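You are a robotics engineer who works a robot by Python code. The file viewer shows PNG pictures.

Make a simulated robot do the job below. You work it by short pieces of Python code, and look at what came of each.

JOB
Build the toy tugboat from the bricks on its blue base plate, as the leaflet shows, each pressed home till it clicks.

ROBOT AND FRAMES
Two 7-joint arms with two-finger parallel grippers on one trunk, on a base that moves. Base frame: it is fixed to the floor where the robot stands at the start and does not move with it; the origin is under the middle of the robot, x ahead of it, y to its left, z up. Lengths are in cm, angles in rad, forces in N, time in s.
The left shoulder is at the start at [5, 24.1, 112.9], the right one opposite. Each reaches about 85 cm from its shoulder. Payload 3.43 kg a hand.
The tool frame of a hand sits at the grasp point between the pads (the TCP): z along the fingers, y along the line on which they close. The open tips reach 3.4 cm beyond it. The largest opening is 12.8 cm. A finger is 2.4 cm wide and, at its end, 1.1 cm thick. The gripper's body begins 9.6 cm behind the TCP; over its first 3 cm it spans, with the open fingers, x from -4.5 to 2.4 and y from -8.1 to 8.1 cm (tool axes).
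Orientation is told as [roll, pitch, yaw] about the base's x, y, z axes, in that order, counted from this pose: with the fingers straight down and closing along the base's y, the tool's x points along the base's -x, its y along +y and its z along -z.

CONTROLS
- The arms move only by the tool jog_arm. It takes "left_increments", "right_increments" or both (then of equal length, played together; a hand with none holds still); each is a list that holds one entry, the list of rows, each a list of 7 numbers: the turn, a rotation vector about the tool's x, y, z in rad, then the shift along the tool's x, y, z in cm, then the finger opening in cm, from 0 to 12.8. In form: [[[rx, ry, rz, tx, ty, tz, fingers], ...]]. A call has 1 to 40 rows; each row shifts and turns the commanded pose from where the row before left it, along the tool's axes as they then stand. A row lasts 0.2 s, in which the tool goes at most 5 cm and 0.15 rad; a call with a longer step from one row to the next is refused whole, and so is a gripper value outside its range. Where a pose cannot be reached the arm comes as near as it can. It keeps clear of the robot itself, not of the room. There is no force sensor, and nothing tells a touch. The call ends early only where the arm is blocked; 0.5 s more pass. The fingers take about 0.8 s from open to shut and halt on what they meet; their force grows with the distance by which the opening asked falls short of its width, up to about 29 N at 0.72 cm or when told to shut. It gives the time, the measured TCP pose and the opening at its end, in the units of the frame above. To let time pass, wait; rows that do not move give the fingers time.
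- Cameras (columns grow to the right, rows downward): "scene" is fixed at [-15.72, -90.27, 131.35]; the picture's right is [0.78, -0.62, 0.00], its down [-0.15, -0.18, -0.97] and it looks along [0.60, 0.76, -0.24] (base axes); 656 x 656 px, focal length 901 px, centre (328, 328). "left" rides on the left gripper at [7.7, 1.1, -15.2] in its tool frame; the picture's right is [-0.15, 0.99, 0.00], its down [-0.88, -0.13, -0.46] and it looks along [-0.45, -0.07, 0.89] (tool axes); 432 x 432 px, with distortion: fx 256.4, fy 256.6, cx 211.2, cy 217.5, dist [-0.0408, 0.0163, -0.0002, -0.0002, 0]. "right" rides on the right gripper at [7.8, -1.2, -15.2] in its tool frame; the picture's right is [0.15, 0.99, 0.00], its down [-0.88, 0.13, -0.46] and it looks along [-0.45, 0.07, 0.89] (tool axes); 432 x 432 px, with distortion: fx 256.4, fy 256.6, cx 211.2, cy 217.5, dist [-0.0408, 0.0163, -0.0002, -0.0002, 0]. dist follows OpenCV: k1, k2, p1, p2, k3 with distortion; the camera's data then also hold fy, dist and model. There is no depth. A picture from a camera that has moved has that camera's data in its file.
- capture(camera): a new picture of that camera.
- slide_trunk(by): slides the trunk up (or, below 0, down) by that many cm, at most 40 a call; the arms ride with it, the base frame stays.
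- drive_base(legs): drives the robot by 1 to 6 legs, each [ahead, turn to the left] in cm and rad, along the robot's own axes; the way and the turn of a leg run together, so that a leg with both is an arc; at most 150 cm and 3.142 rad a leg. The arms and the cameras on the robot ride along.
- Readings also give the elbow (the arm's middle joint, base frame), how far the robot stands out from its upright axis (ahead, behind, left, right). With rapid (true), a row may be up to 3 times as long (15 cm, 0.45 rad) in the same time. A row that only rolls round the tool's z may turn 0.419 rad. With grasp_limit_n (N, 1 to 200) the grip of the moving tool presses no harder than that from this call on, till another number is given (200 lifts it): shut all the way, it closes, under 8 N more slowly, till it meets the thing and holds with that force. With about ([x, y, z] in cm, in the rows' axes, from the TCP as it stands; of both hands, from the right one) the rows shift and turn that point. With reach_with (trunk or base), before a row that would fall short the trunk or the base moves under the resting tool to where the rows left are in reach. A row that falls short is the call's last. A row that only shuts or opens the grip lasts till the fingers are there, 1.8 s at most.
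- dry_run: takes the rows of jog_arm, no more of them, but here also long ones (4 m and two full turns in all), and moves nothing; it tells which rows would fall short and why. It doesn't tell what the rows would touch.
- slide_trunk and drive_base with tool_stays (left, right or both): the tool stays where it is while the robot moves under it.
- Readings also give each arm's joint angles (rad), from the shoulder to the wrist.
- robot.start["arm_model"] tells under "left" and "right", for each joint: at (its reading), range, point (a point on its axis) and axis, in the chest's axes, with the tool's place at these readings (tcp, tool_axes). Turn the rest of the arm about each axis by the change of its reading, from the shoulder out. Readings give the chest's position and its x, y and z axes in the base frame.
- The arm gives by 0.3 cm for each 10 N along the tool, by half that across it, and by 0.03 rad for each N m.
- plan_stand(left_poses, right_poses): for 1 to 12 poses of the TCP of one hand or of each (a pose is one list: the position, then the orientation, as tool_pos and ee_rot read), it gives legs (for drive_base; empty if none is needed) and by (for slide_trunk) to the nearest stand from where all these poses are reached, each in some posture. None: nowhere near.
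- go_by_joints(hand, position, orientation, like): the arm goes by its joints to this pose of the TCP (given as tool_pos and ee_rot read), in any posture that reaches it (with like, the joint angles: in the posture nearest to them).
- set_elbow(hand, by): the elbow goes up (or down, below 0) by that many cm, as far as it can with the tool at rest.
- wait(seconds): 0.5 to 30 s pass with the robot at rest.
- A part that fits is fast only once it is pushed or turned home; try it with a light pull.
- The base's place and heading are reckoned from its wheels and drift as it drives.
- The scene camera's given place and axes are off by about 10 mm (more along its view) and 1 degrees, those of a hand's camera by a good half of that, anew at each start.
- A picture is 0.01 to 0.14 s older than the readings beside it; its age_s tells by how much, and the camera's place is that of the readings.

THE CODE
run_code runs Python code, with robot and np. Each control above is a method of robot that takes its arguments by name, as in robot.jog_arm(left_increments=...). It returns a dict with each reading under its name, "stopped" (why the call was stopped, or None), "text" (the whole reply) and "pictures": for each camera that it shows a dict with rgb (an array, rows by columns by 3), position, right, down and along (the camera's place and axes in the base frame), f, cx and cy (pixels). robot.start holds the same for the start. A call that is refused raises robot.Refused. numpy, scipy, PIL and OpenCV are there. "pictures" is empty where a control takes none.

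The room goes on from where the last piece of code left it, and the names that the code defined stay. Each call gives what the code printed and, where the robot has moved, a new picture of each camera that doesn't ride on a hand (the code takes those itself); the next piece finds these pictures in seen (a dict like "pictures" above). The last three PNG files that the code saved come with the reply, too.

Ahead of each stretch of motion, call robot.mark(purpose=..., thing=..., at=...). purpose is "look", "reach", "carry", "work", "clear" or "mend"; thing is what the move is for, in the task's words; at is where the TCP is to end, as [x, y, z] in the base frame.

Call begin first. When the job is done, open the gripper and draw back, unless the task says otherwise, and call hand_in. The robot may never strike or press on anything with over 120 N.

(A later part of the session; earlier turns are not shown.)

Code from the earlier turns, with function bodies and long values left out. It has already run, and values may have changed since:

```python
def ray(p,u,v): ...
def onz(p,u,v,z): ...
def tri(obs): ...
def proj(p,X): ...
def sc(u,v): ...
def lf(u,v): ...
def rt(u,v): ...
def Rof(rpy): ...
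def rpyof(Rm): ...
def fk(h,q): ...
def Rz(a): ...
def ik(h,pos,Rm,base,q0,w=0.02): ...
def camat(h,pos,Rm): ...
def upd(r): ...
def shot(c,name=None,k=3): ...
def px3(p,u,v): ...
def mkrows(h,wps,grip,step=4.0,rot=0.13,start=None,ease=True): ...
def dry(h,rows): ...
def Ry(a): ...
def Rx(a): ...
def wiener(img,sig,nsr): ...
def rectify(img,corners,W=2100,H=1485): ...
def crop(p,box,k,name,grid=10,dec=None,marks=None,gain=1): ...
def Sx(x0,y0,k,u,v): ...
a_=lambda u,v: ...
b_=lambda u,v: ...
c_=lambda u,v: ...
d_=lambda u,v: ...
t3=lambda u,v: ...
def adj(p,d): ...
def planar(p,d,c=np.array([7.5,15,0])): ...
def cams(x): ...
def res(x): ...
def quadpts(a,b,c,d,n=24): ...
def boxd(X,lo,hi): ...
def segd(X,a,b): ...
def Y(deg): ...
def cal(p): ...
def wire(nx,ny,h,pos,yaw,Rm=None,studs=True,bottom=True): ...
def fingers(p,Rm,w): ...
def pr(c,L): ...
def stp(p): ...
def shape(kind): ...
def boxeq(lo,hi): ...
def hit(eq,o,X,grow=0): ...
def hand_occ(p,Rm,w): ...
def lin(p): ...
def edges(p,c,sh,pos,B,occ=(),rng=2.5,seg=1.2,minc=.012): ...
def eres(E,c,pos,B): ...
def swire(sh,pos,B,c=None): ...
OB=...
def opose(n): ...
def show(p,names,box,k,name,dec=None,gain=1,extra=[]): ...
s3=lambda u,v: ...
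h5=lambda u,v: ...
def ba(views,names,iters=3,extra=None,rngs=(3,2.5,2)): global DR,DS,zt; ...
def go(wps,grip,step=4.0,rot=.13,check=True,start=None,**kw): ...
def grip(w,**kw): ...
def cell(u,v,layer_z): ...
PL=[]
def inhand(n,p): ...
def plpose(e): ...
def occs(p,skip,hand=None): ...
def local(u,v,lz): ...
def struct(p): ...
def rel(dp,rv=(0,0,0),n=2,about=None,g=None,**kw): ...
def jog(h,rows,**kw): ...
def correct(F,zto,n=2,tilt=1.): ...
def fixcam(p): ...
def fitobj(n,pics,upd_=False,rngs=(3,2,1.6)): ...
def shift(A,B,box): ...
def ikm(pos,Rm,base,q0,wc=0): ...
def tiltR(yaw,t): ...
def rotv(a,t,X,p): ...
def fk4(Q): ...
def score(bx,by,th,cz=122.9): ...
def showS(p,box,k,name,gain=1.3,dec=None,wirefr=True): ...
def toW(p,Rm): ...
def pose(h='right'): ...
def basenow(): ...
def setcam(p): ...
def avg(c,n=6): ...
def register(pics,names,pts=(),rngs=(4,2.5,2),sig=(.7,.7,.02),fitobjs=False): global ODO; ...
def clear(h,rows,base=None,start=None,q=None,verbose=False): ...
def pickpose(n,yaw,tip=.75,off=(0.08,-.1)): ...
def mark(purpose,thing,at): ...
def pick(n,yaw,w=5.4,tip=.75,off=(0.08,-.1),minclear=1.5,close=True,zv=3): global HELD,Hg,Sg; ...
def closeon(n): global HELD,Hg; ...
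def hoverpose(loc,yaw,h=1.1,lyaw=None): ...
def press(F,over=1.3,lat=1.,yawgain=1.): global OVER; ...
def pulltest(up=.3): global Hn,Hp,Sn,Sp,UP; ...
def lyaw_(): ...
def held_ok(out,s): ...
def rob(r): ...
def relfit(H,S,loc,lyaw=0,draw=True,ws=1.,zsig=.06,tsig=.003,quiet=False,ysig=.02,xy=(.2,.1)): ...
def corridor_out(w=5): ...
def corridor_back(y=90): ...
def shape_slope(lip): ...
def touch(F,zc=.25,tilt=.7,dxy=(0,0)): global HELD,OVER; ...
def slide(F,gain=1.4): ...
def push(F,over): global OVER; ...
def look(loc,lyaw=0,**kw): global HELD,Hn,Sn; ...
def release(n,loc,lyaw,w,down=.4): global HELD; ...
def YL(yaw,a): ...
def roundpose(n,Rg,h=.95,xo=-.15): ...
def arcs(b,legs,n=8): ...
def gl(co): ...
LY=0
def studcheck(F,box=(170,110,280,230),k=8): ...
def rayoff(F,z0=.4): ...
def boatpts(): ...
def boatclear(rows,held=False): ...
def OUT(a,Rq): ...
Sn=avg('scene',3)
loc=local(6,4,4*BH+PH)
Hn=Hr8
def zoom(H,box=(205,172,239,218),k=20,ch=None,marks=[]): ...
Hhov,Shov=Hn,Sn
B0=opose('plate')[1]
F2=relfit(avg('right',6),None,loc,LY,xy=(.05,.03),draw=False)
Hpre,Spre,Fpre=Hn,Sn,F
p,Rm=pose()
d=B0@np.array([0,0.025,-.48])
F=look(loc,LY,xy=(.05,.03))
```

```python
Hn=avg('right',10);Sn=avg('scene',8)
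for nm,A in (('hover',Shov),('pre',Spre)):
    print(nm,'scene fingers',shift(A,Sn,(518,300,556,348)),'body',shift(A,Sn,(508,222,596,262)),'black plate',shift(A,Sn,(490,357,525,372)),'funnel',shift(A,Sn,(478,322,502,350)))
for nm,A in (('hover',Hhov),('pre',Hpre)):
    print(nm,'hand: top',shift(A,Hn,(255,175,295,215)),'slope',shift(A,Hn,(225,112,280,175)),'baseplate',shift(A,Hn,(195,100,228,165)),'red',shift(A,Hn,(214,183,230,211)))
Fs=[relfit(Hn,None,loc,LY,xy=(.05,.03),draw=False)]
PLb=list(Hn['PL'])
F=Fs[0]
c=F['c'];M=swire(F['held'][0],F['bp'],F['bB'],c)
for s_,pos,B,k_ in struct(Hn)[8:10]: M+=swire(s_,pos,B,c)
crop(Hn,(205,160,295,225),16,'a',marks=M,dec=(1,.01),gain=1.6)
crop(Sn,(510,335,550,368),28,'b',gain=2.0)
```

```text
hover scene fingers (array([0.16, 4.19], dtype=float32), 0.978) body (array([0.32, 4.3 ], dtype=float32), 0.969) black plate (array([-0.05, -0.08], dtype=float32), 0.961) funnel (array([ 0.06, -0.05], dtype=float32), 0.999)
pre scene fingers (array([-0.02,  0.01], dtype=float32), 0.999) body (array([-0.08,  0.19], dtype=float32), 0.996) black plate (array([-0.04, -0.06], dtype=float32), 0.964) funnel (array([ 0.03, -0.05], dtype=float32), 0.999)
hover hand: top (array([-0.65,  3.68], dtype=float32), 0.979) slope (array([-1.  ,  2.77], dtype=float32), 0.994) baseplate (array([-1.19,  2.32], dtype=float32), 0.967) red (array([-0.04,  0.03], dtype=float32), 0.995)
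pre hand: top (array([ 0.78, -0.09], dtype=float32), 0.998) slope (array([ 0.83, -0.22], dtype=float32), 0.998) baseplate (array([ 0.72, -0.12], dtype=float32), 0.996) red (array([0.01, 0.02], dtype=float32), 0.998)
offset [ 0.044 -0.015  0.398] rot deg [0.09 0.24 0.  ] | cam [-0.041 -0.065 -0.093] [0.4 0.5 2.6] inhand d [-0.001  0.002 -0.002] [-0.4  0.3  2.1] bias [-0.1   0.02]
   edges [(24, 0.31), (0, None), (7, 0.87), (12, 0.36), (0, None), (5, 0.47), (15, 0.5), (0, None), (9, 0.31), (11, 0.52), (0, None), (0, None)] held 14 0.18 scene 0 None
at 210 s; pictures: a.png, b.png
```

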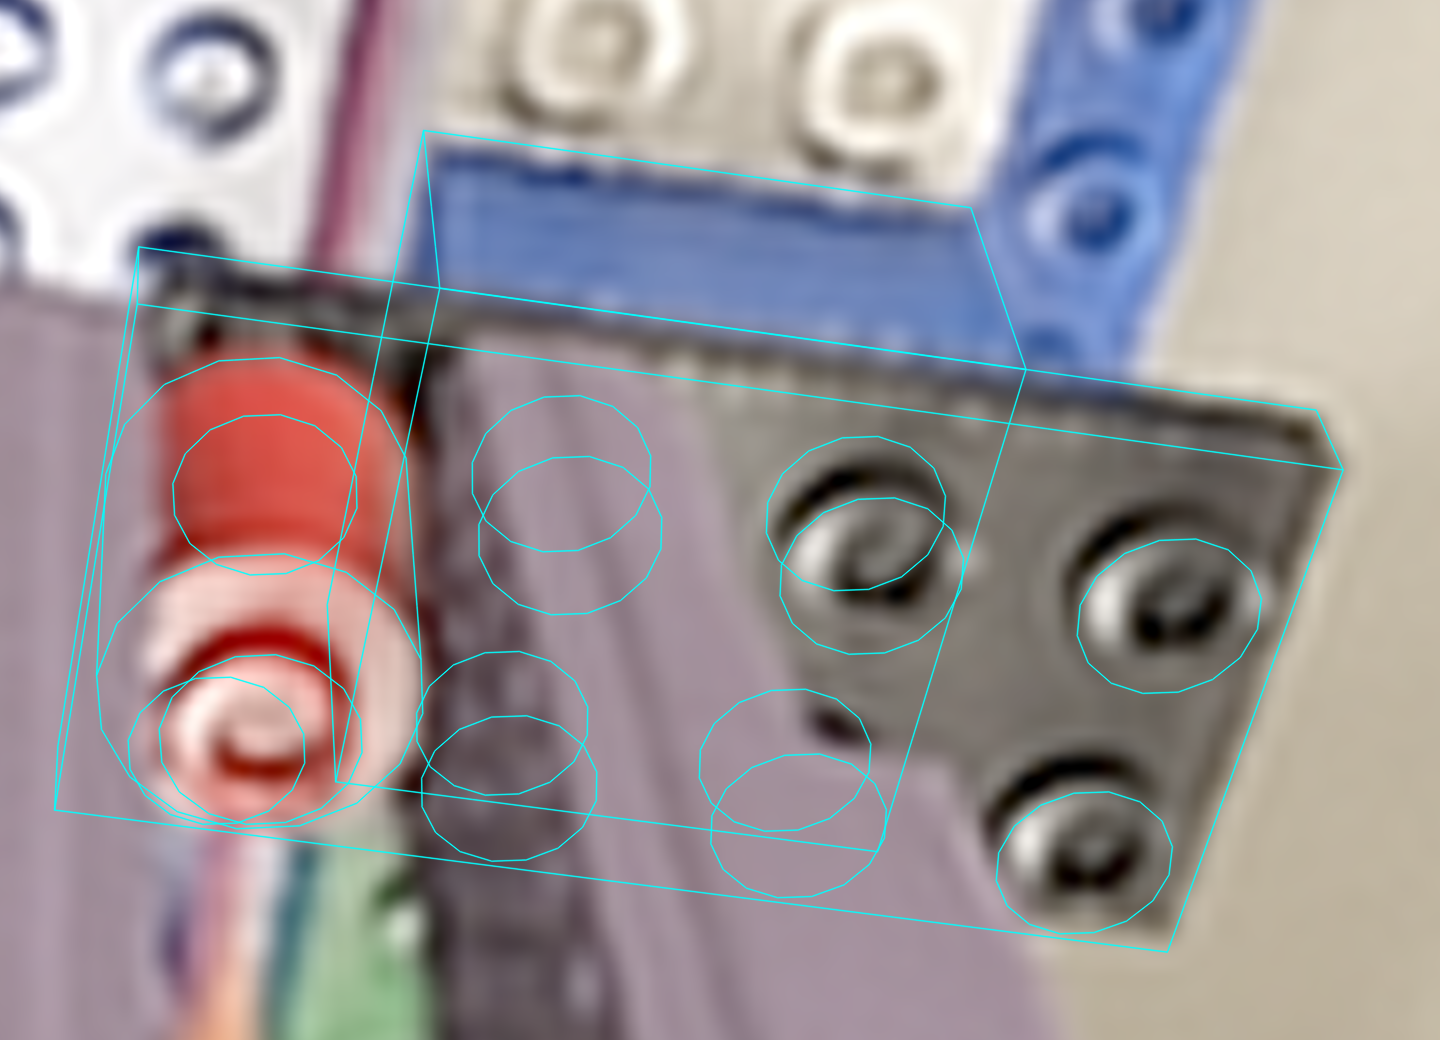

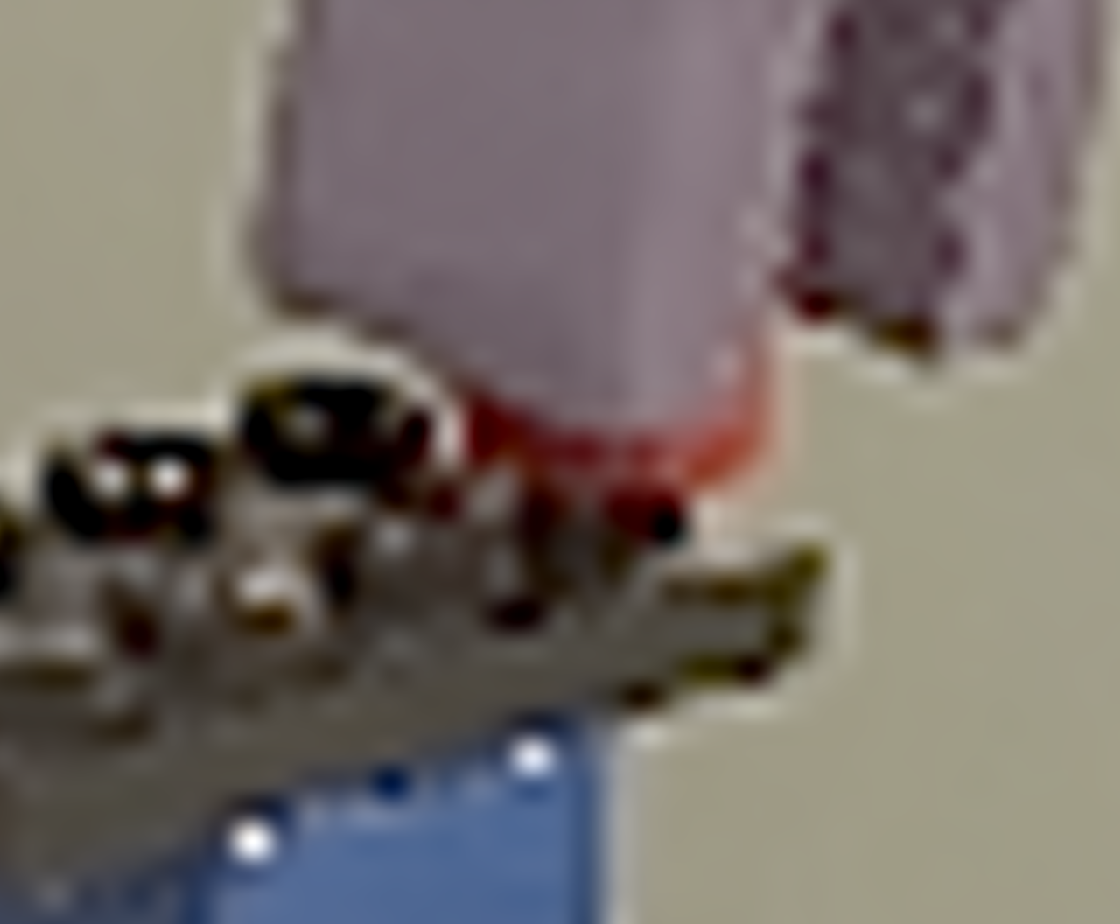

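```python
Hpre,Spre=Hn,Sn
p,Rm=pose();d=B0@np.array([-.02,0,-.18])
jog('right',[[0,0,0,*map(float,Rm.T@d),0],[0,0,0,0,0,0,0]])
F=look(loc,LY,xy=(.05,.03),ws=.3);studcheck(F,box=(180,130,300,260),k=7);print(pose()[0]-p)
def cmp(A,Ah):
    print('scene fingers',shift(A,Sn,(518,300,556,348)),'black plate',shift(A,Sn,(490,357,525,372)),'funnel',shift(A,Sn,(478,322,502,350)))
    print('hand: top',shift(Ah,Hn,(255,175,295,215)),'slope',shift(Ah,Hn,(225,112,280,175)),'baseplate',shift(Ah,Hn,(195,100,228,165)),'red',shift(Ah,Hn,(214,183,230,211)))
cmp(Spre,Hpre)
```

```text
t 210.5 [79.75, -16.91, 102.63] [-0.004, -0.146, 1.605] grip 1.44 elb [53.86, -28.07, 138.36] q [0.564, 2.25, -1.412, 1.391, -0.632, 1.051, 1.806]
plate [ 77.39 -13.32] 2.53 [(41, 0.18)]
offset [ 0.052 -0.025  0.406] rot deg [0.16 0.14 0.  ] | cam [-0.042 -0.068 -0.084] [0.6 0.4 2.8] inhand d [-0.001  0.001  0.001] [-0.3  0.3  1.2] bias [-0.08  0.  ]
   edges [(25, 0.22), (0, None), (6, 0.67), (12, 0.42), (0, None), (5, 0.32), (14, 0.47), (0, None), (9, 0.27), (11, 0.54), (0, None), (0, None)] held 14 0.19 scene 5 0.82
[ 0.   -0.01  0.  ]
scene fingers (array([0.08, 0.09], dtype=float32), 0.996) black plate (array([ 0.03, -0.07], dtype=float32), 0.98) funnel (array([0.05, 0.01], dtype=float32), 0.999)
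hand: top (array([0.05, 0.02], dtype=float32), 0.999) slope (array([ 0.11, -0.01], dtype=float32), 0.999) baseplate (array([ 0.14, -0.08], dtype=float32), 0.997) red (array([-0.06,  0.02], dtype=float32), 0.998)
at 211 s; pictures: scene, fit.png, a.png
```

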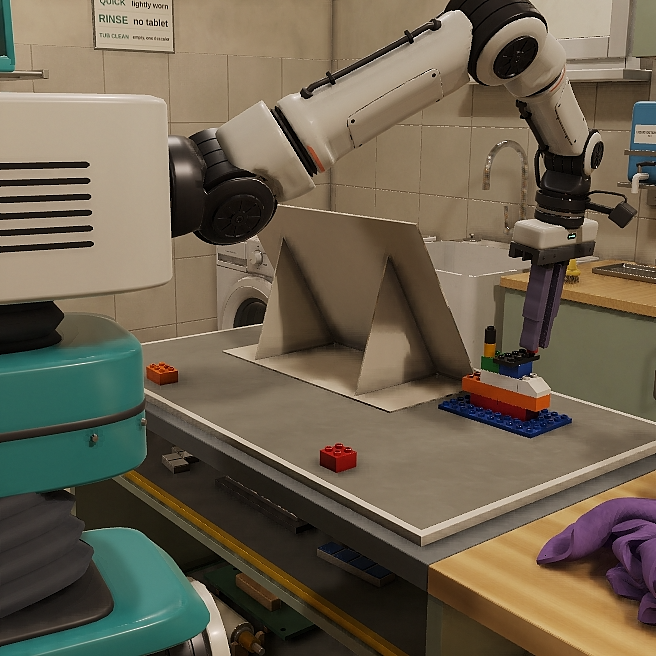

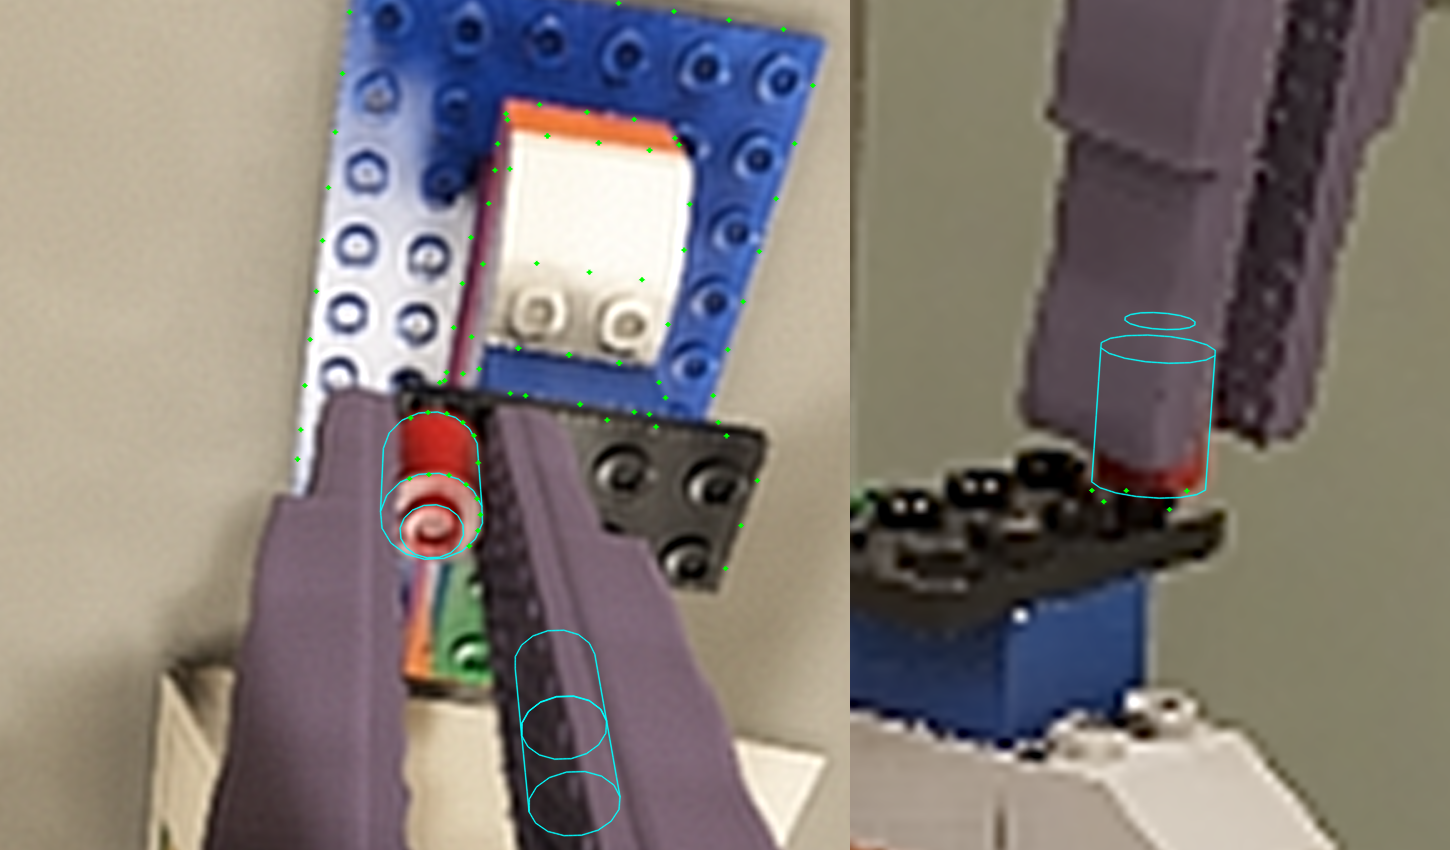

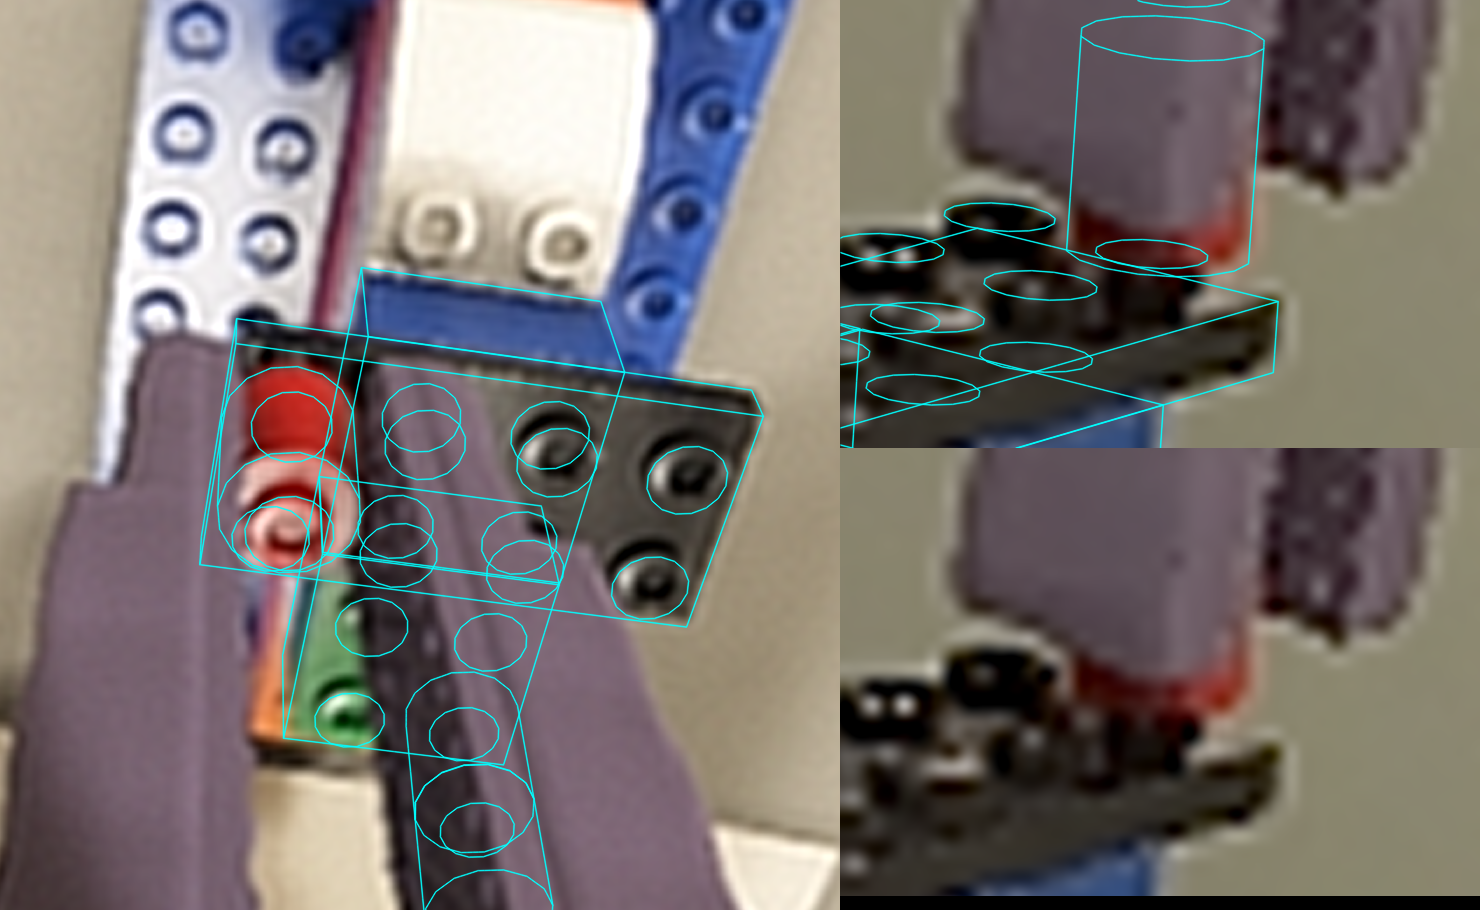

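```python
Hpre,Spre=Hn,Sn
mark('mend','red round brick',pose()[0])
p,Rm=pose();d1=B0@np.array([0,0,.62]);d2=B0@np.array([-.07,.04,0])
jog('right',[[0,0,0,*map(float,Rm.T@d1/2),0]]*2+[[0,0,0,*map(float,Rm.T@d2),0],[0,0,0,0,0,0,0]])
F=look(loc,LY,xy=(.05,.03),ws=.3);studcheck(F,box=(180,130,300,260),k=7);print(pose()[0]-p,rayoff(F))
cmp(Spre,Hpre)
```

```text
t 211.5 [79.84, -16.85, 102.62] [0.001, -0.143, 1.607] grip 1.44 elb [53.67, -28.37, 138.77] q [0.559, 2.257, -1.407, 1.4, -0.634, 1.052, 1.81]
plate [ 77.38 -13.3 ] 2.51 [(41, 0.23)]
offset [-0.036  0.013  0.4  ] rot deg [-0.02  0.35  0.  ] | cam [-0.259 -0.005 -0.074] [0.5 0.4 1.7] inhand d [ 0.002  0.    -0.005] [-0.3  0.4  1.9] bias [-0.11  0.05]
   edges [(25, 0.31), (0, None), (7, 0.77), (11, 0.44), (0, None), (5, 0.41), (13, 0.46), (0, None), (9, 0.31), (11, 0.5), (0, None), (0, None)] held 14 0.18 scene 4 0.66
[ 0.09  0.06 -0.01] (np.float64(-0.036), np.float64(0.013))
scene fingers (array([-0.76, -0.02], dtype=float32), 0.993) black plate (array([-0.05,  0.04], dtype=float32), 0.932) funnel (array([-0.15,  0.05], dtype=float32), 0.995)
hand: top (array([-0.91, -0.52], dtype=float32), 0.997) slope (array([-1.07, -0.38], dtype=float32), 0.996) baseplate (array([-1.01, -0.27], dtype=float32), 0.993) red (array([ 0.01, -0.05], dtype=float32), 0.996)
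at 212 s; pictures: scene, fit.png, a.png
```

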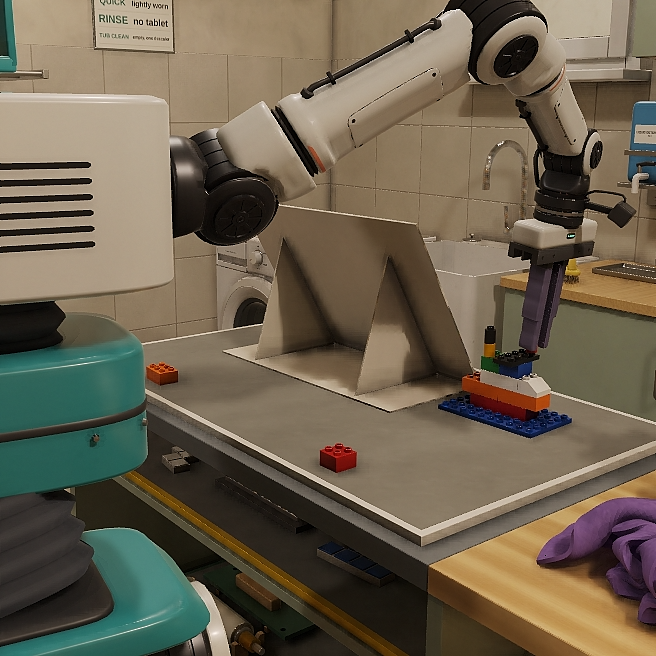

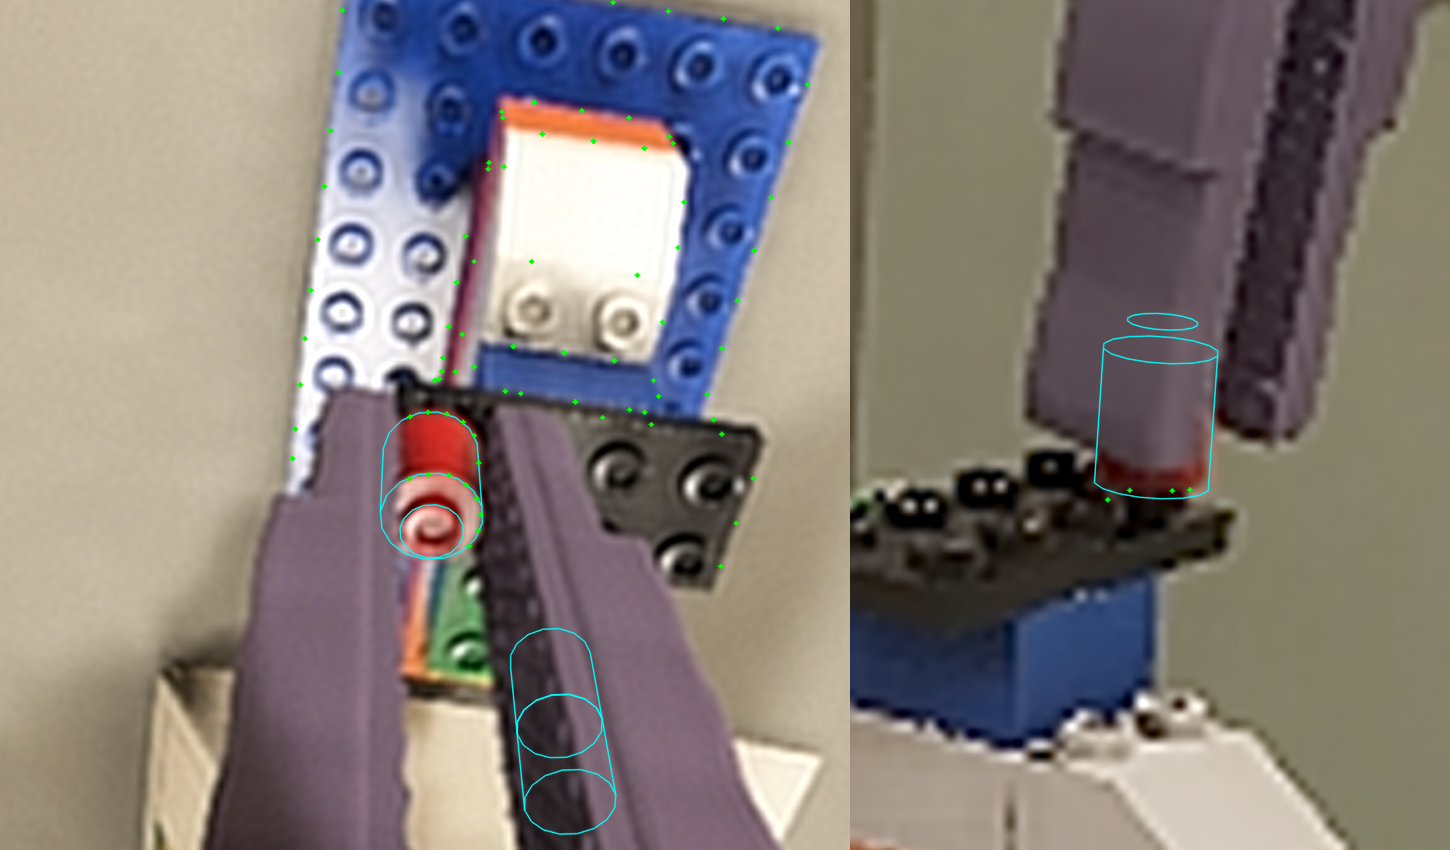

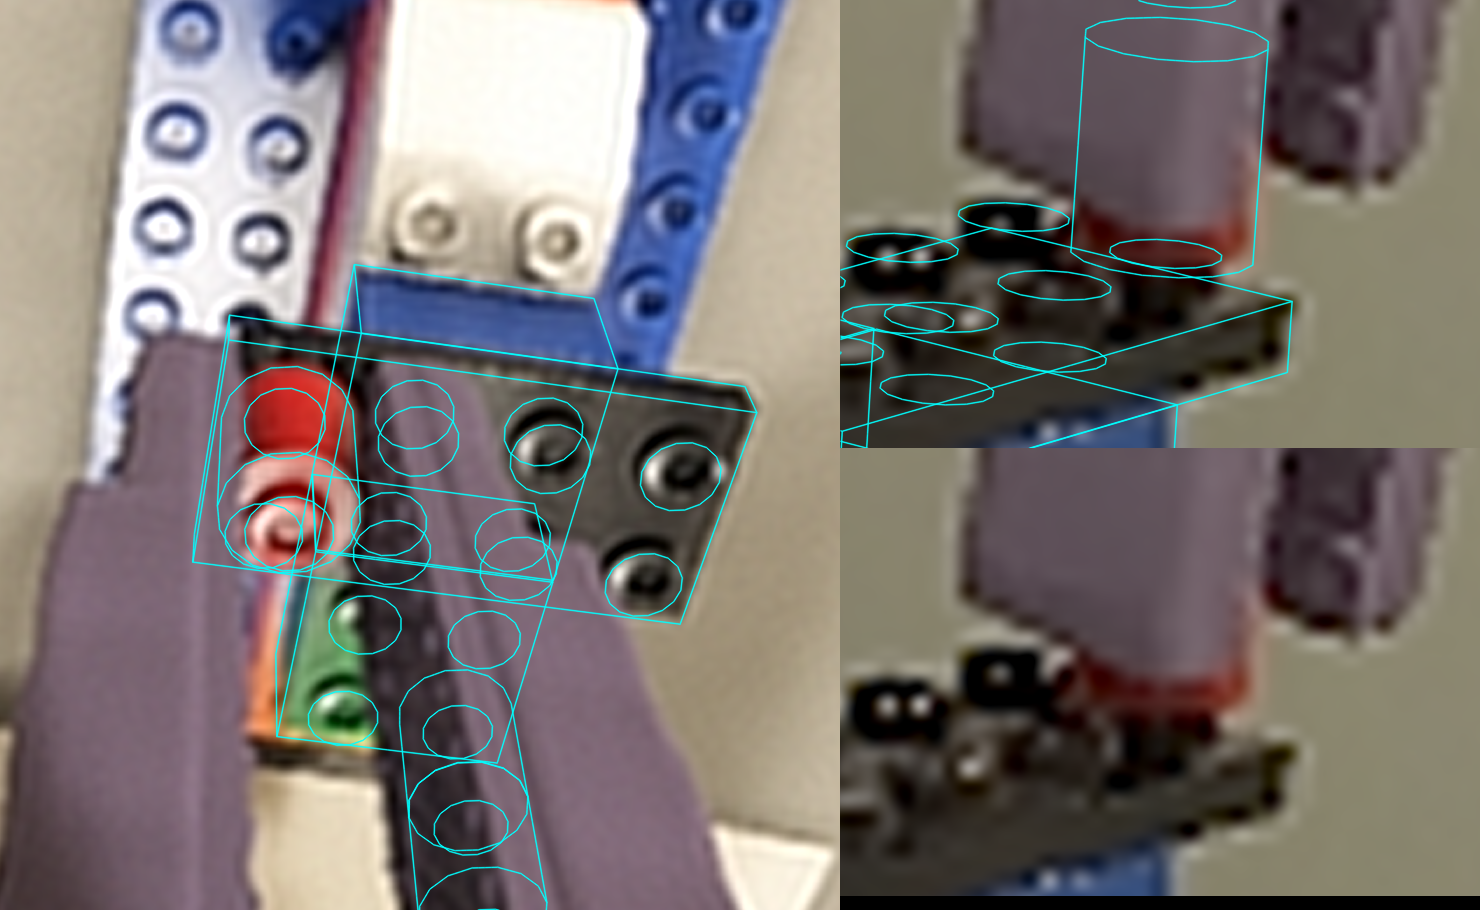

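```python
Hpre,Spre=Hn,Sn
mark('work','red round brick',pose()[0]-[0,0,.4])
p,Rm=pose();d=B0@np.array([0,0,-.62])
jog('right',[[0,0,0,*map(float,Rm.T@d/3),0]]*3)
F=look(loc,LY,xy=(.05,.03),ws=.3);studcheck(F,box=(180,130,300,260),k=7);print(pose()[0]-p,rayoff(F))
cmp(Spre,Hpre)
```

```text
t 212.4 [79.77, -16.83, 102.15] [-0.006, -0.143, 1.605] grip 1.44 elb [53.67, -28.37, 138.77] q [0.56, 2.255, -1.414, 1.41, -0.635, 1.031, 1.813]
plate [ 77.36 -13.23] 2.68 [(41, 0.15)]
offset [-0.029 -0.001 -0.026] rot deg [-0.05 -0.08  0.  ] | cam [-0.25  -0.043 -0.02 ] [0.3 0.5 4.7] inhand d [ 0.01  -0.013  0.   ] [-0.1  0.7  0.1] bias [-0.17  0.13]
   edges [(24, 0.4), (0, None), (7, 0.76), (14, 0.43), (0, None), (5, 0.4), (12, 0.47), (0, None), (7, 0.34), (8, 0.56), (0, None), (0, None)] held 15 0.35 scene 2 1.04
[-0.07  0.02 -0.47] (np.float64(-0.029), np.float64(-0.248))
scene fingers (array([-0.32,  2.27], dtype=float32), 0.955) black plate (array([-0.61,  0.11], dtype=float32), 0.908) funnel (array([-0.54, -0.06], dtype=float32), 0.996)
hand: top (array([1.06, 2.5 ], dtype=float32), 0.986) slope (array([0.75, 1.92], dtype=float32), 0.996) baseplate (array([0.54, 1.67], dtype=float32), 0.984) red (array([ 0.05, -0.  ], dtype=float32), 0.994)
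at 212 s; pictures: scene, fit.png, a.png
```

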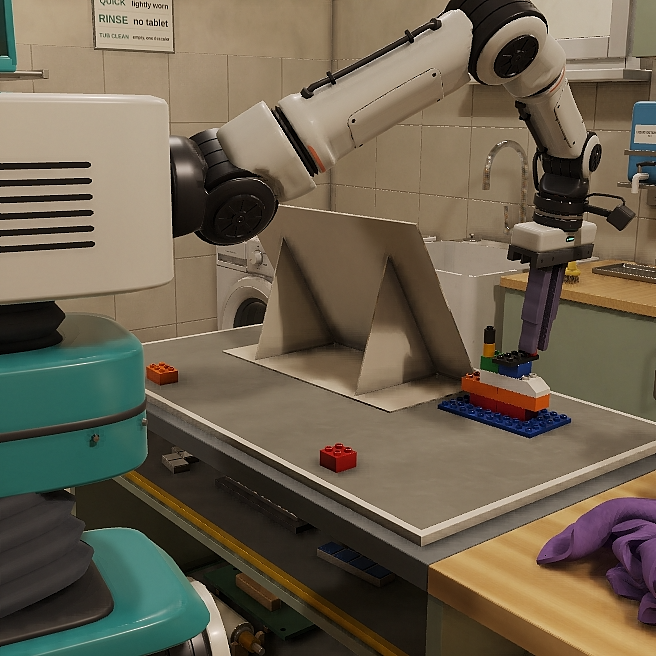

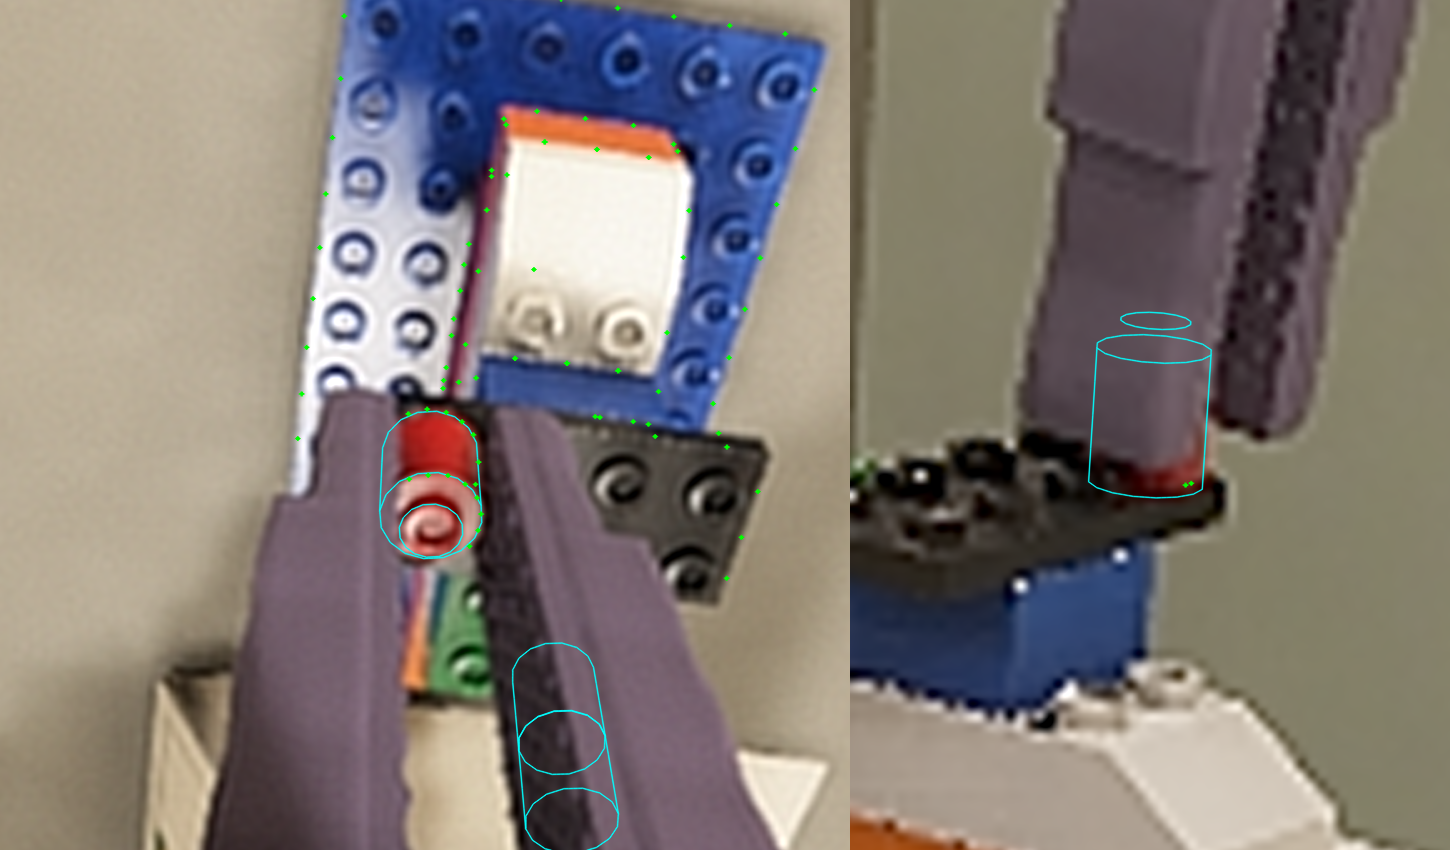

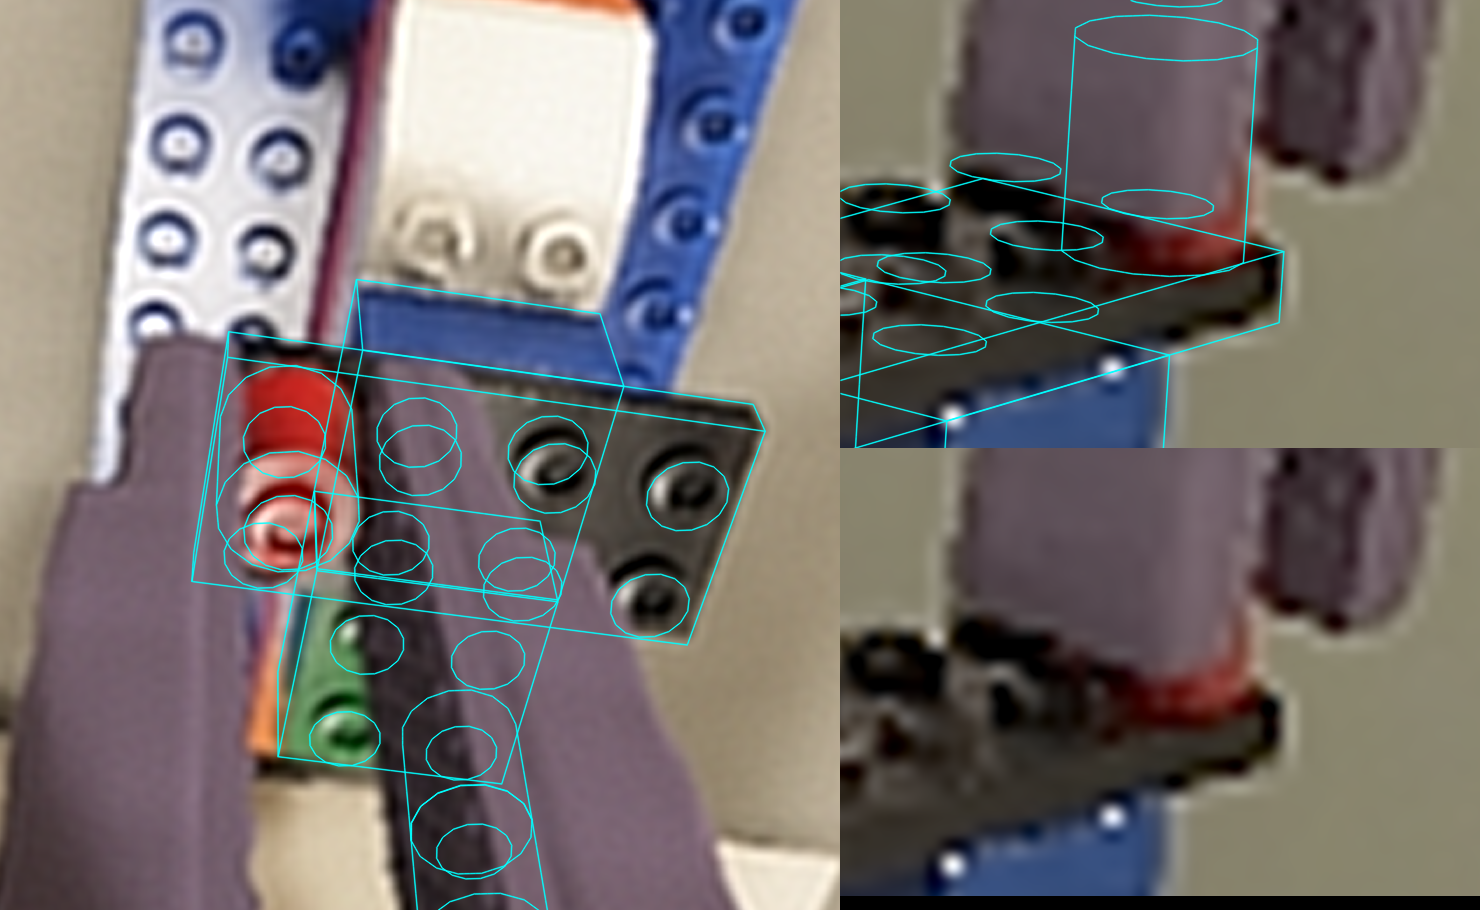

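```python
mark('work','red round brick',pose()[0])
p,Rm=pose();dn=Rm.T@[0,0,-1.]
Hpre,Spre=Hn,Sn
jog('right',[[0,0,0,*map(float,dn*.24),0],[0,0,0,0,0,0,0]]);OVER=.47
F=look(loc,LY,xy=(.05,.03),ws=.3,draw=False);cmp(Spre,Hpre)
Hpre,Spre=Hn,Sn
mark('work','red round brick',pose()[0]+[0,0,.2])
out,s=pulltest(.22);cmp(Spre,Hpre)
F=relfit(Hn,None,loc,LY,xy=(.05,.03),draw=False);studcheck(F,box=(180,130,300,260),k=7)
```

```text
t 212.9 [79.77, -16.83, 102.13] [-0.008, -0.147, 1.607] grip 1.44 elb [53.86, -28.4, 138.53] q [0.562, 2.251, -1.417, 1.407, -0.634, 1.031, 1.81]
plate [ 77.36 -13.22] 2.66 [(41, 0.17)]
offset [-0.022 -0.011 -0.079] rot deg [ 0.16 -0.12  0.  ] | cam [-0.174  0.036 -0.01 ] [0.2 0.7 2.5] inhand d [ 0.007 -0.009  0.001] [-0.   0.3 -0.6] bias [-0.13  0.03]
   edges [(24, 0.32), (0, None), (7, 0.77), (13, 0.41), (0, None), (5, 0.41), (13, 0.52), (0, None), (8, 0.29), (8, 0.6), (0, None), (0, None)] held 12 0.53 scene 2 0.77
scene fingers (array([-0.02,  0.31], dtype=float32), 0.99) black plate (array([-0.06, -0.01], dtype=float32), 0.983) funnel (array([-0.06,  0.  ], dtype=float32), 0.999)
hand: top (array([0.2 , 0.46], dtype=float32), 0.971) slope (array([0.19, 0.17], dtype=float32), 0.997) baseplate (array([0.12, 0.08], dtype=float32), 0.998) red (array([ 0.01, -0.02], dtype=float32), 0.987)
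t 214.0 [79.67, -16.9, 102.41] [-0.002, -0.144, 1.606] grip 1.44 elb [53.74, -28.28, 138.83] q [0.557, 2.257, -1.41, 1.405, -0.632, 1.042, 1.81]
hand rose 0.28 plate corners in scene px [(array([ 1.62, -0.96], dtype=float32), 0.954), (array([ 2.15, -1.89], dtype=float32), 0.959), (array([ 1.24, -0.22], dtype=float32), 0.977)]
plate in hand picture (array([-0.87, -0.97], dtype=float32), 0.992)
scene fingers (array([ 0.69, -1.9 ], dtype=float32), 0.993) black plate (array([ 1.13, -0.99], dtype=float32), 0.867) funnel (array([ 0.27, -0.96], dtype=float32), 0.994)
hand: top (array([-0.56, -0.44], dtype=float32), 0.969) slope (array([-0.68, -0.73], dtype=float32), 0.994) baseplate (array([-1.16, -0.96], dtype=float32), 0.981) red (array([-0.03,  0.  ], dtype=float32), 0.993)
offset [-0.093  0.046 -0.067] rot deg [0.02 0.16 0.  ] | cam [-0.215  0.112 -0.279] [0.9 0.5 6.2] inhand d [-0.008 -0.002 -0.003] [-0.1  0.   0.4] bias [ 0.15 -0.02]
   edges [(24, 0.68), (0, None), (7, 0.86), (12, 0.47), (0, None), (5, 0.31), (15, 0.56), (0, None), (7, 0.42), (7, 0.58), (0, None), (0, None)] held 10 0.56 scene 0 None
at 214 s; pictures: scene, a.png
```

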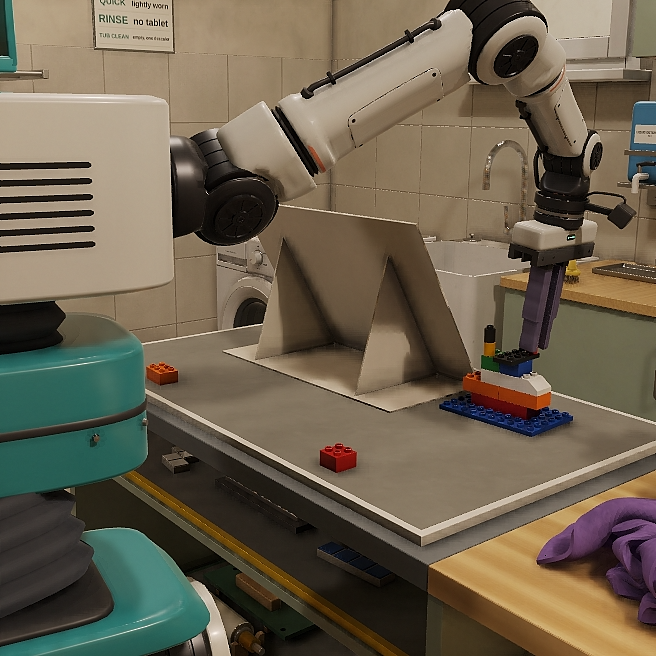

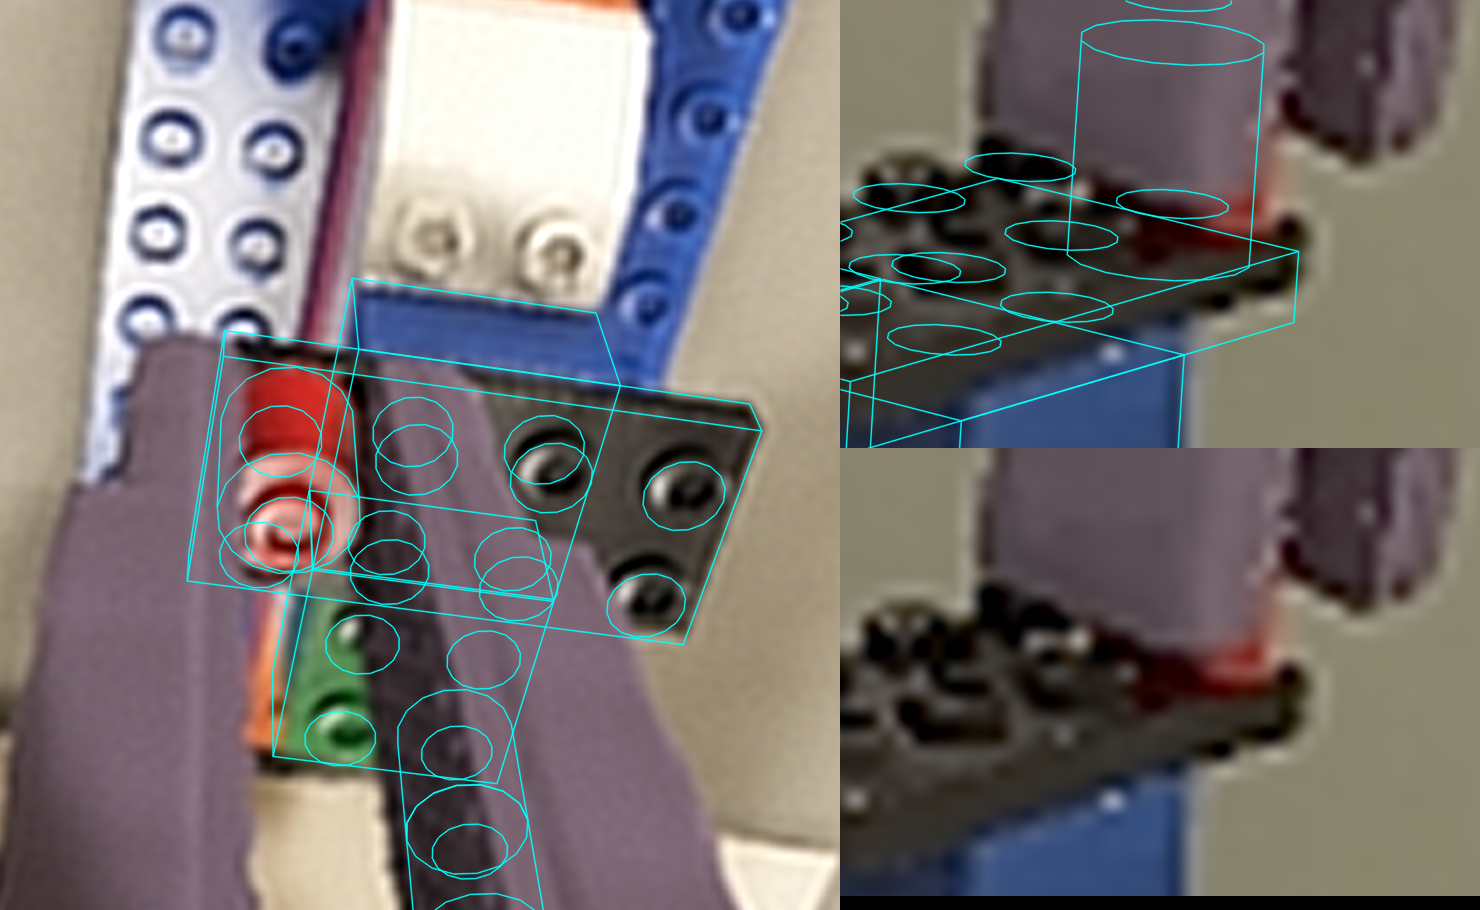

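```python
mark('work','red round brick',pose()[0]-[0,0,.28])
p,Rm=pose();dn=Rm.T@[0,0,-1.]
jog('right',[[0,0,0,*map(float,dn*.36),0]]*2+[[0,0,0,0,0,0,0]]+[[0,0,0,*map(float,-dn*.42),0]])
F=look(loc,LY,xy=(.05,.03),ws=.3,draw=False)
mark('clear','red round brick',pose()[0])
grip(3.4);PL.append((OB['redr'][0],loc,0));HELD=None
Hn=avg('right',5);Sn=avg('scene',4);fitobj('plate',[Sn],True)
crop(Hn,(170,110,310,260),6,'a',dec=(1,.01));showS(Sn,(465,315,565,390),10,'b')
p,Rm=pose()
wps=[(p+[0,-.6,2.6],Rm,4,2),((78,-21,110),YL(92,5),6,3.5),((76,-25,114),YL(90,3),8,3.5)]
rows=mkrows('right',wps,8);print(dry('right',rows));clear('right',rows,verbose=True);boatclear(rows)
```

```text
t 215.0 [79.6, -16.95, 102.24] [-0.001, -0.145, 1.606] grip 1.44 elb [53.64, -28.33, 138.31] q [0.557, 2.251, -1.414, 1.405, -0.63, 1.037, 1.808]
plate [ 77.38 -13.27] 2.65 [(42, 0.18)]
offset [-0.013  0.002 -0.079] rot deg [0.02 0.16 0.  ] | cam [-0.037  0.029 -0.032] [0.5 0.2 3.7] inhand d [-0.007 -0.003 -0.005] [-0.   0.2  0.2] bias [-0.18 -0.01]
   edges [(24, 0.34), (0, None), (7, 0.77), (13, 0.36), (0, None), (5, 0.38), (12, 0.46), (0, None), (8, 0.42), (8, 0.56), (0, None), (0, None)] held 11 0.67 scene 1 0.85
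t 215.8 [79.6, -16.94, 102.24] [-0.003, -0.145, 1.606] grip 3.46 elb [53.64, -28.33, 138.31] q [0.557, 2.251, -1.415, 1.405, -0.63, 1.035, 1.808]
plate [ 77.39 -13.26] 2.69 [(42, 0.18)]
every row is in reach
[ 79.8 -16.5 103.8] [12.6 11.5 19.6 15.6 19.6 -0. ] [ 0.55  2.28 -1.4   1.4  -0.62  1.07  1.81] lim 2 0.29 elb [ 54. -28. 139.]
[ 79.7 -17.2 105.6] [13.4 12.2 20.5 16.5 20.9 -0. ] [ 0.55  2.31 -1.38  1.4  -0.62  1.11  1.8 ] lim 2 0.25 elb [ 53. -28. 140.]
[ 78.9 -19.  107.9] [15.3 13.8 22.  18.  22.8 -0. ] [ 0.55  2.38 -1.38  1.41 -0.62  1.16  1.78] lim 2 0.19 elb [ 52. -29. 141.]
[ 78.  -21.1 110.1] [17.4 15.9 23.9 19.9 25.  -0. ] [ 0.55  2.44 -1.39  1.42 -0.62  1.2   1.76] lim 2 0.12 elb [ 50. -29. 143.]
[ 77.  -23.  112.1] [19.3 18.  25.9 21.8 27.1 -0. ] [ 0.56  2.5  -1.4   1.43 -0.62  1.24  1.75] lim 2 0.06 elb [ 48. -30. 143.]
[ 76. -25. 114.] [21.3 20.3 28.  23.9 29.3 -0. ] [ 0.8   2.52 -1.31  1.43 -0.89  1.43  1.88] lim 2 0.05 elb [ 47. -34. 140.]
clear fingers,body,cam,wrist,forearm,-ikerr [12.65 11.49 19.61 15.56 19.59 -0.  ] at [0 0 0 0 0 5] q_end [ 0.8   2.52 -1.31  1.43 -0.89  1.43  1.88] elb [ 47.09 -34.07 140.26]
boat clearance by row [ 0.8  1.4  2.9  5.3  8.  10.7]
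at 216 s; pictures: scene, a.png, b.png
```

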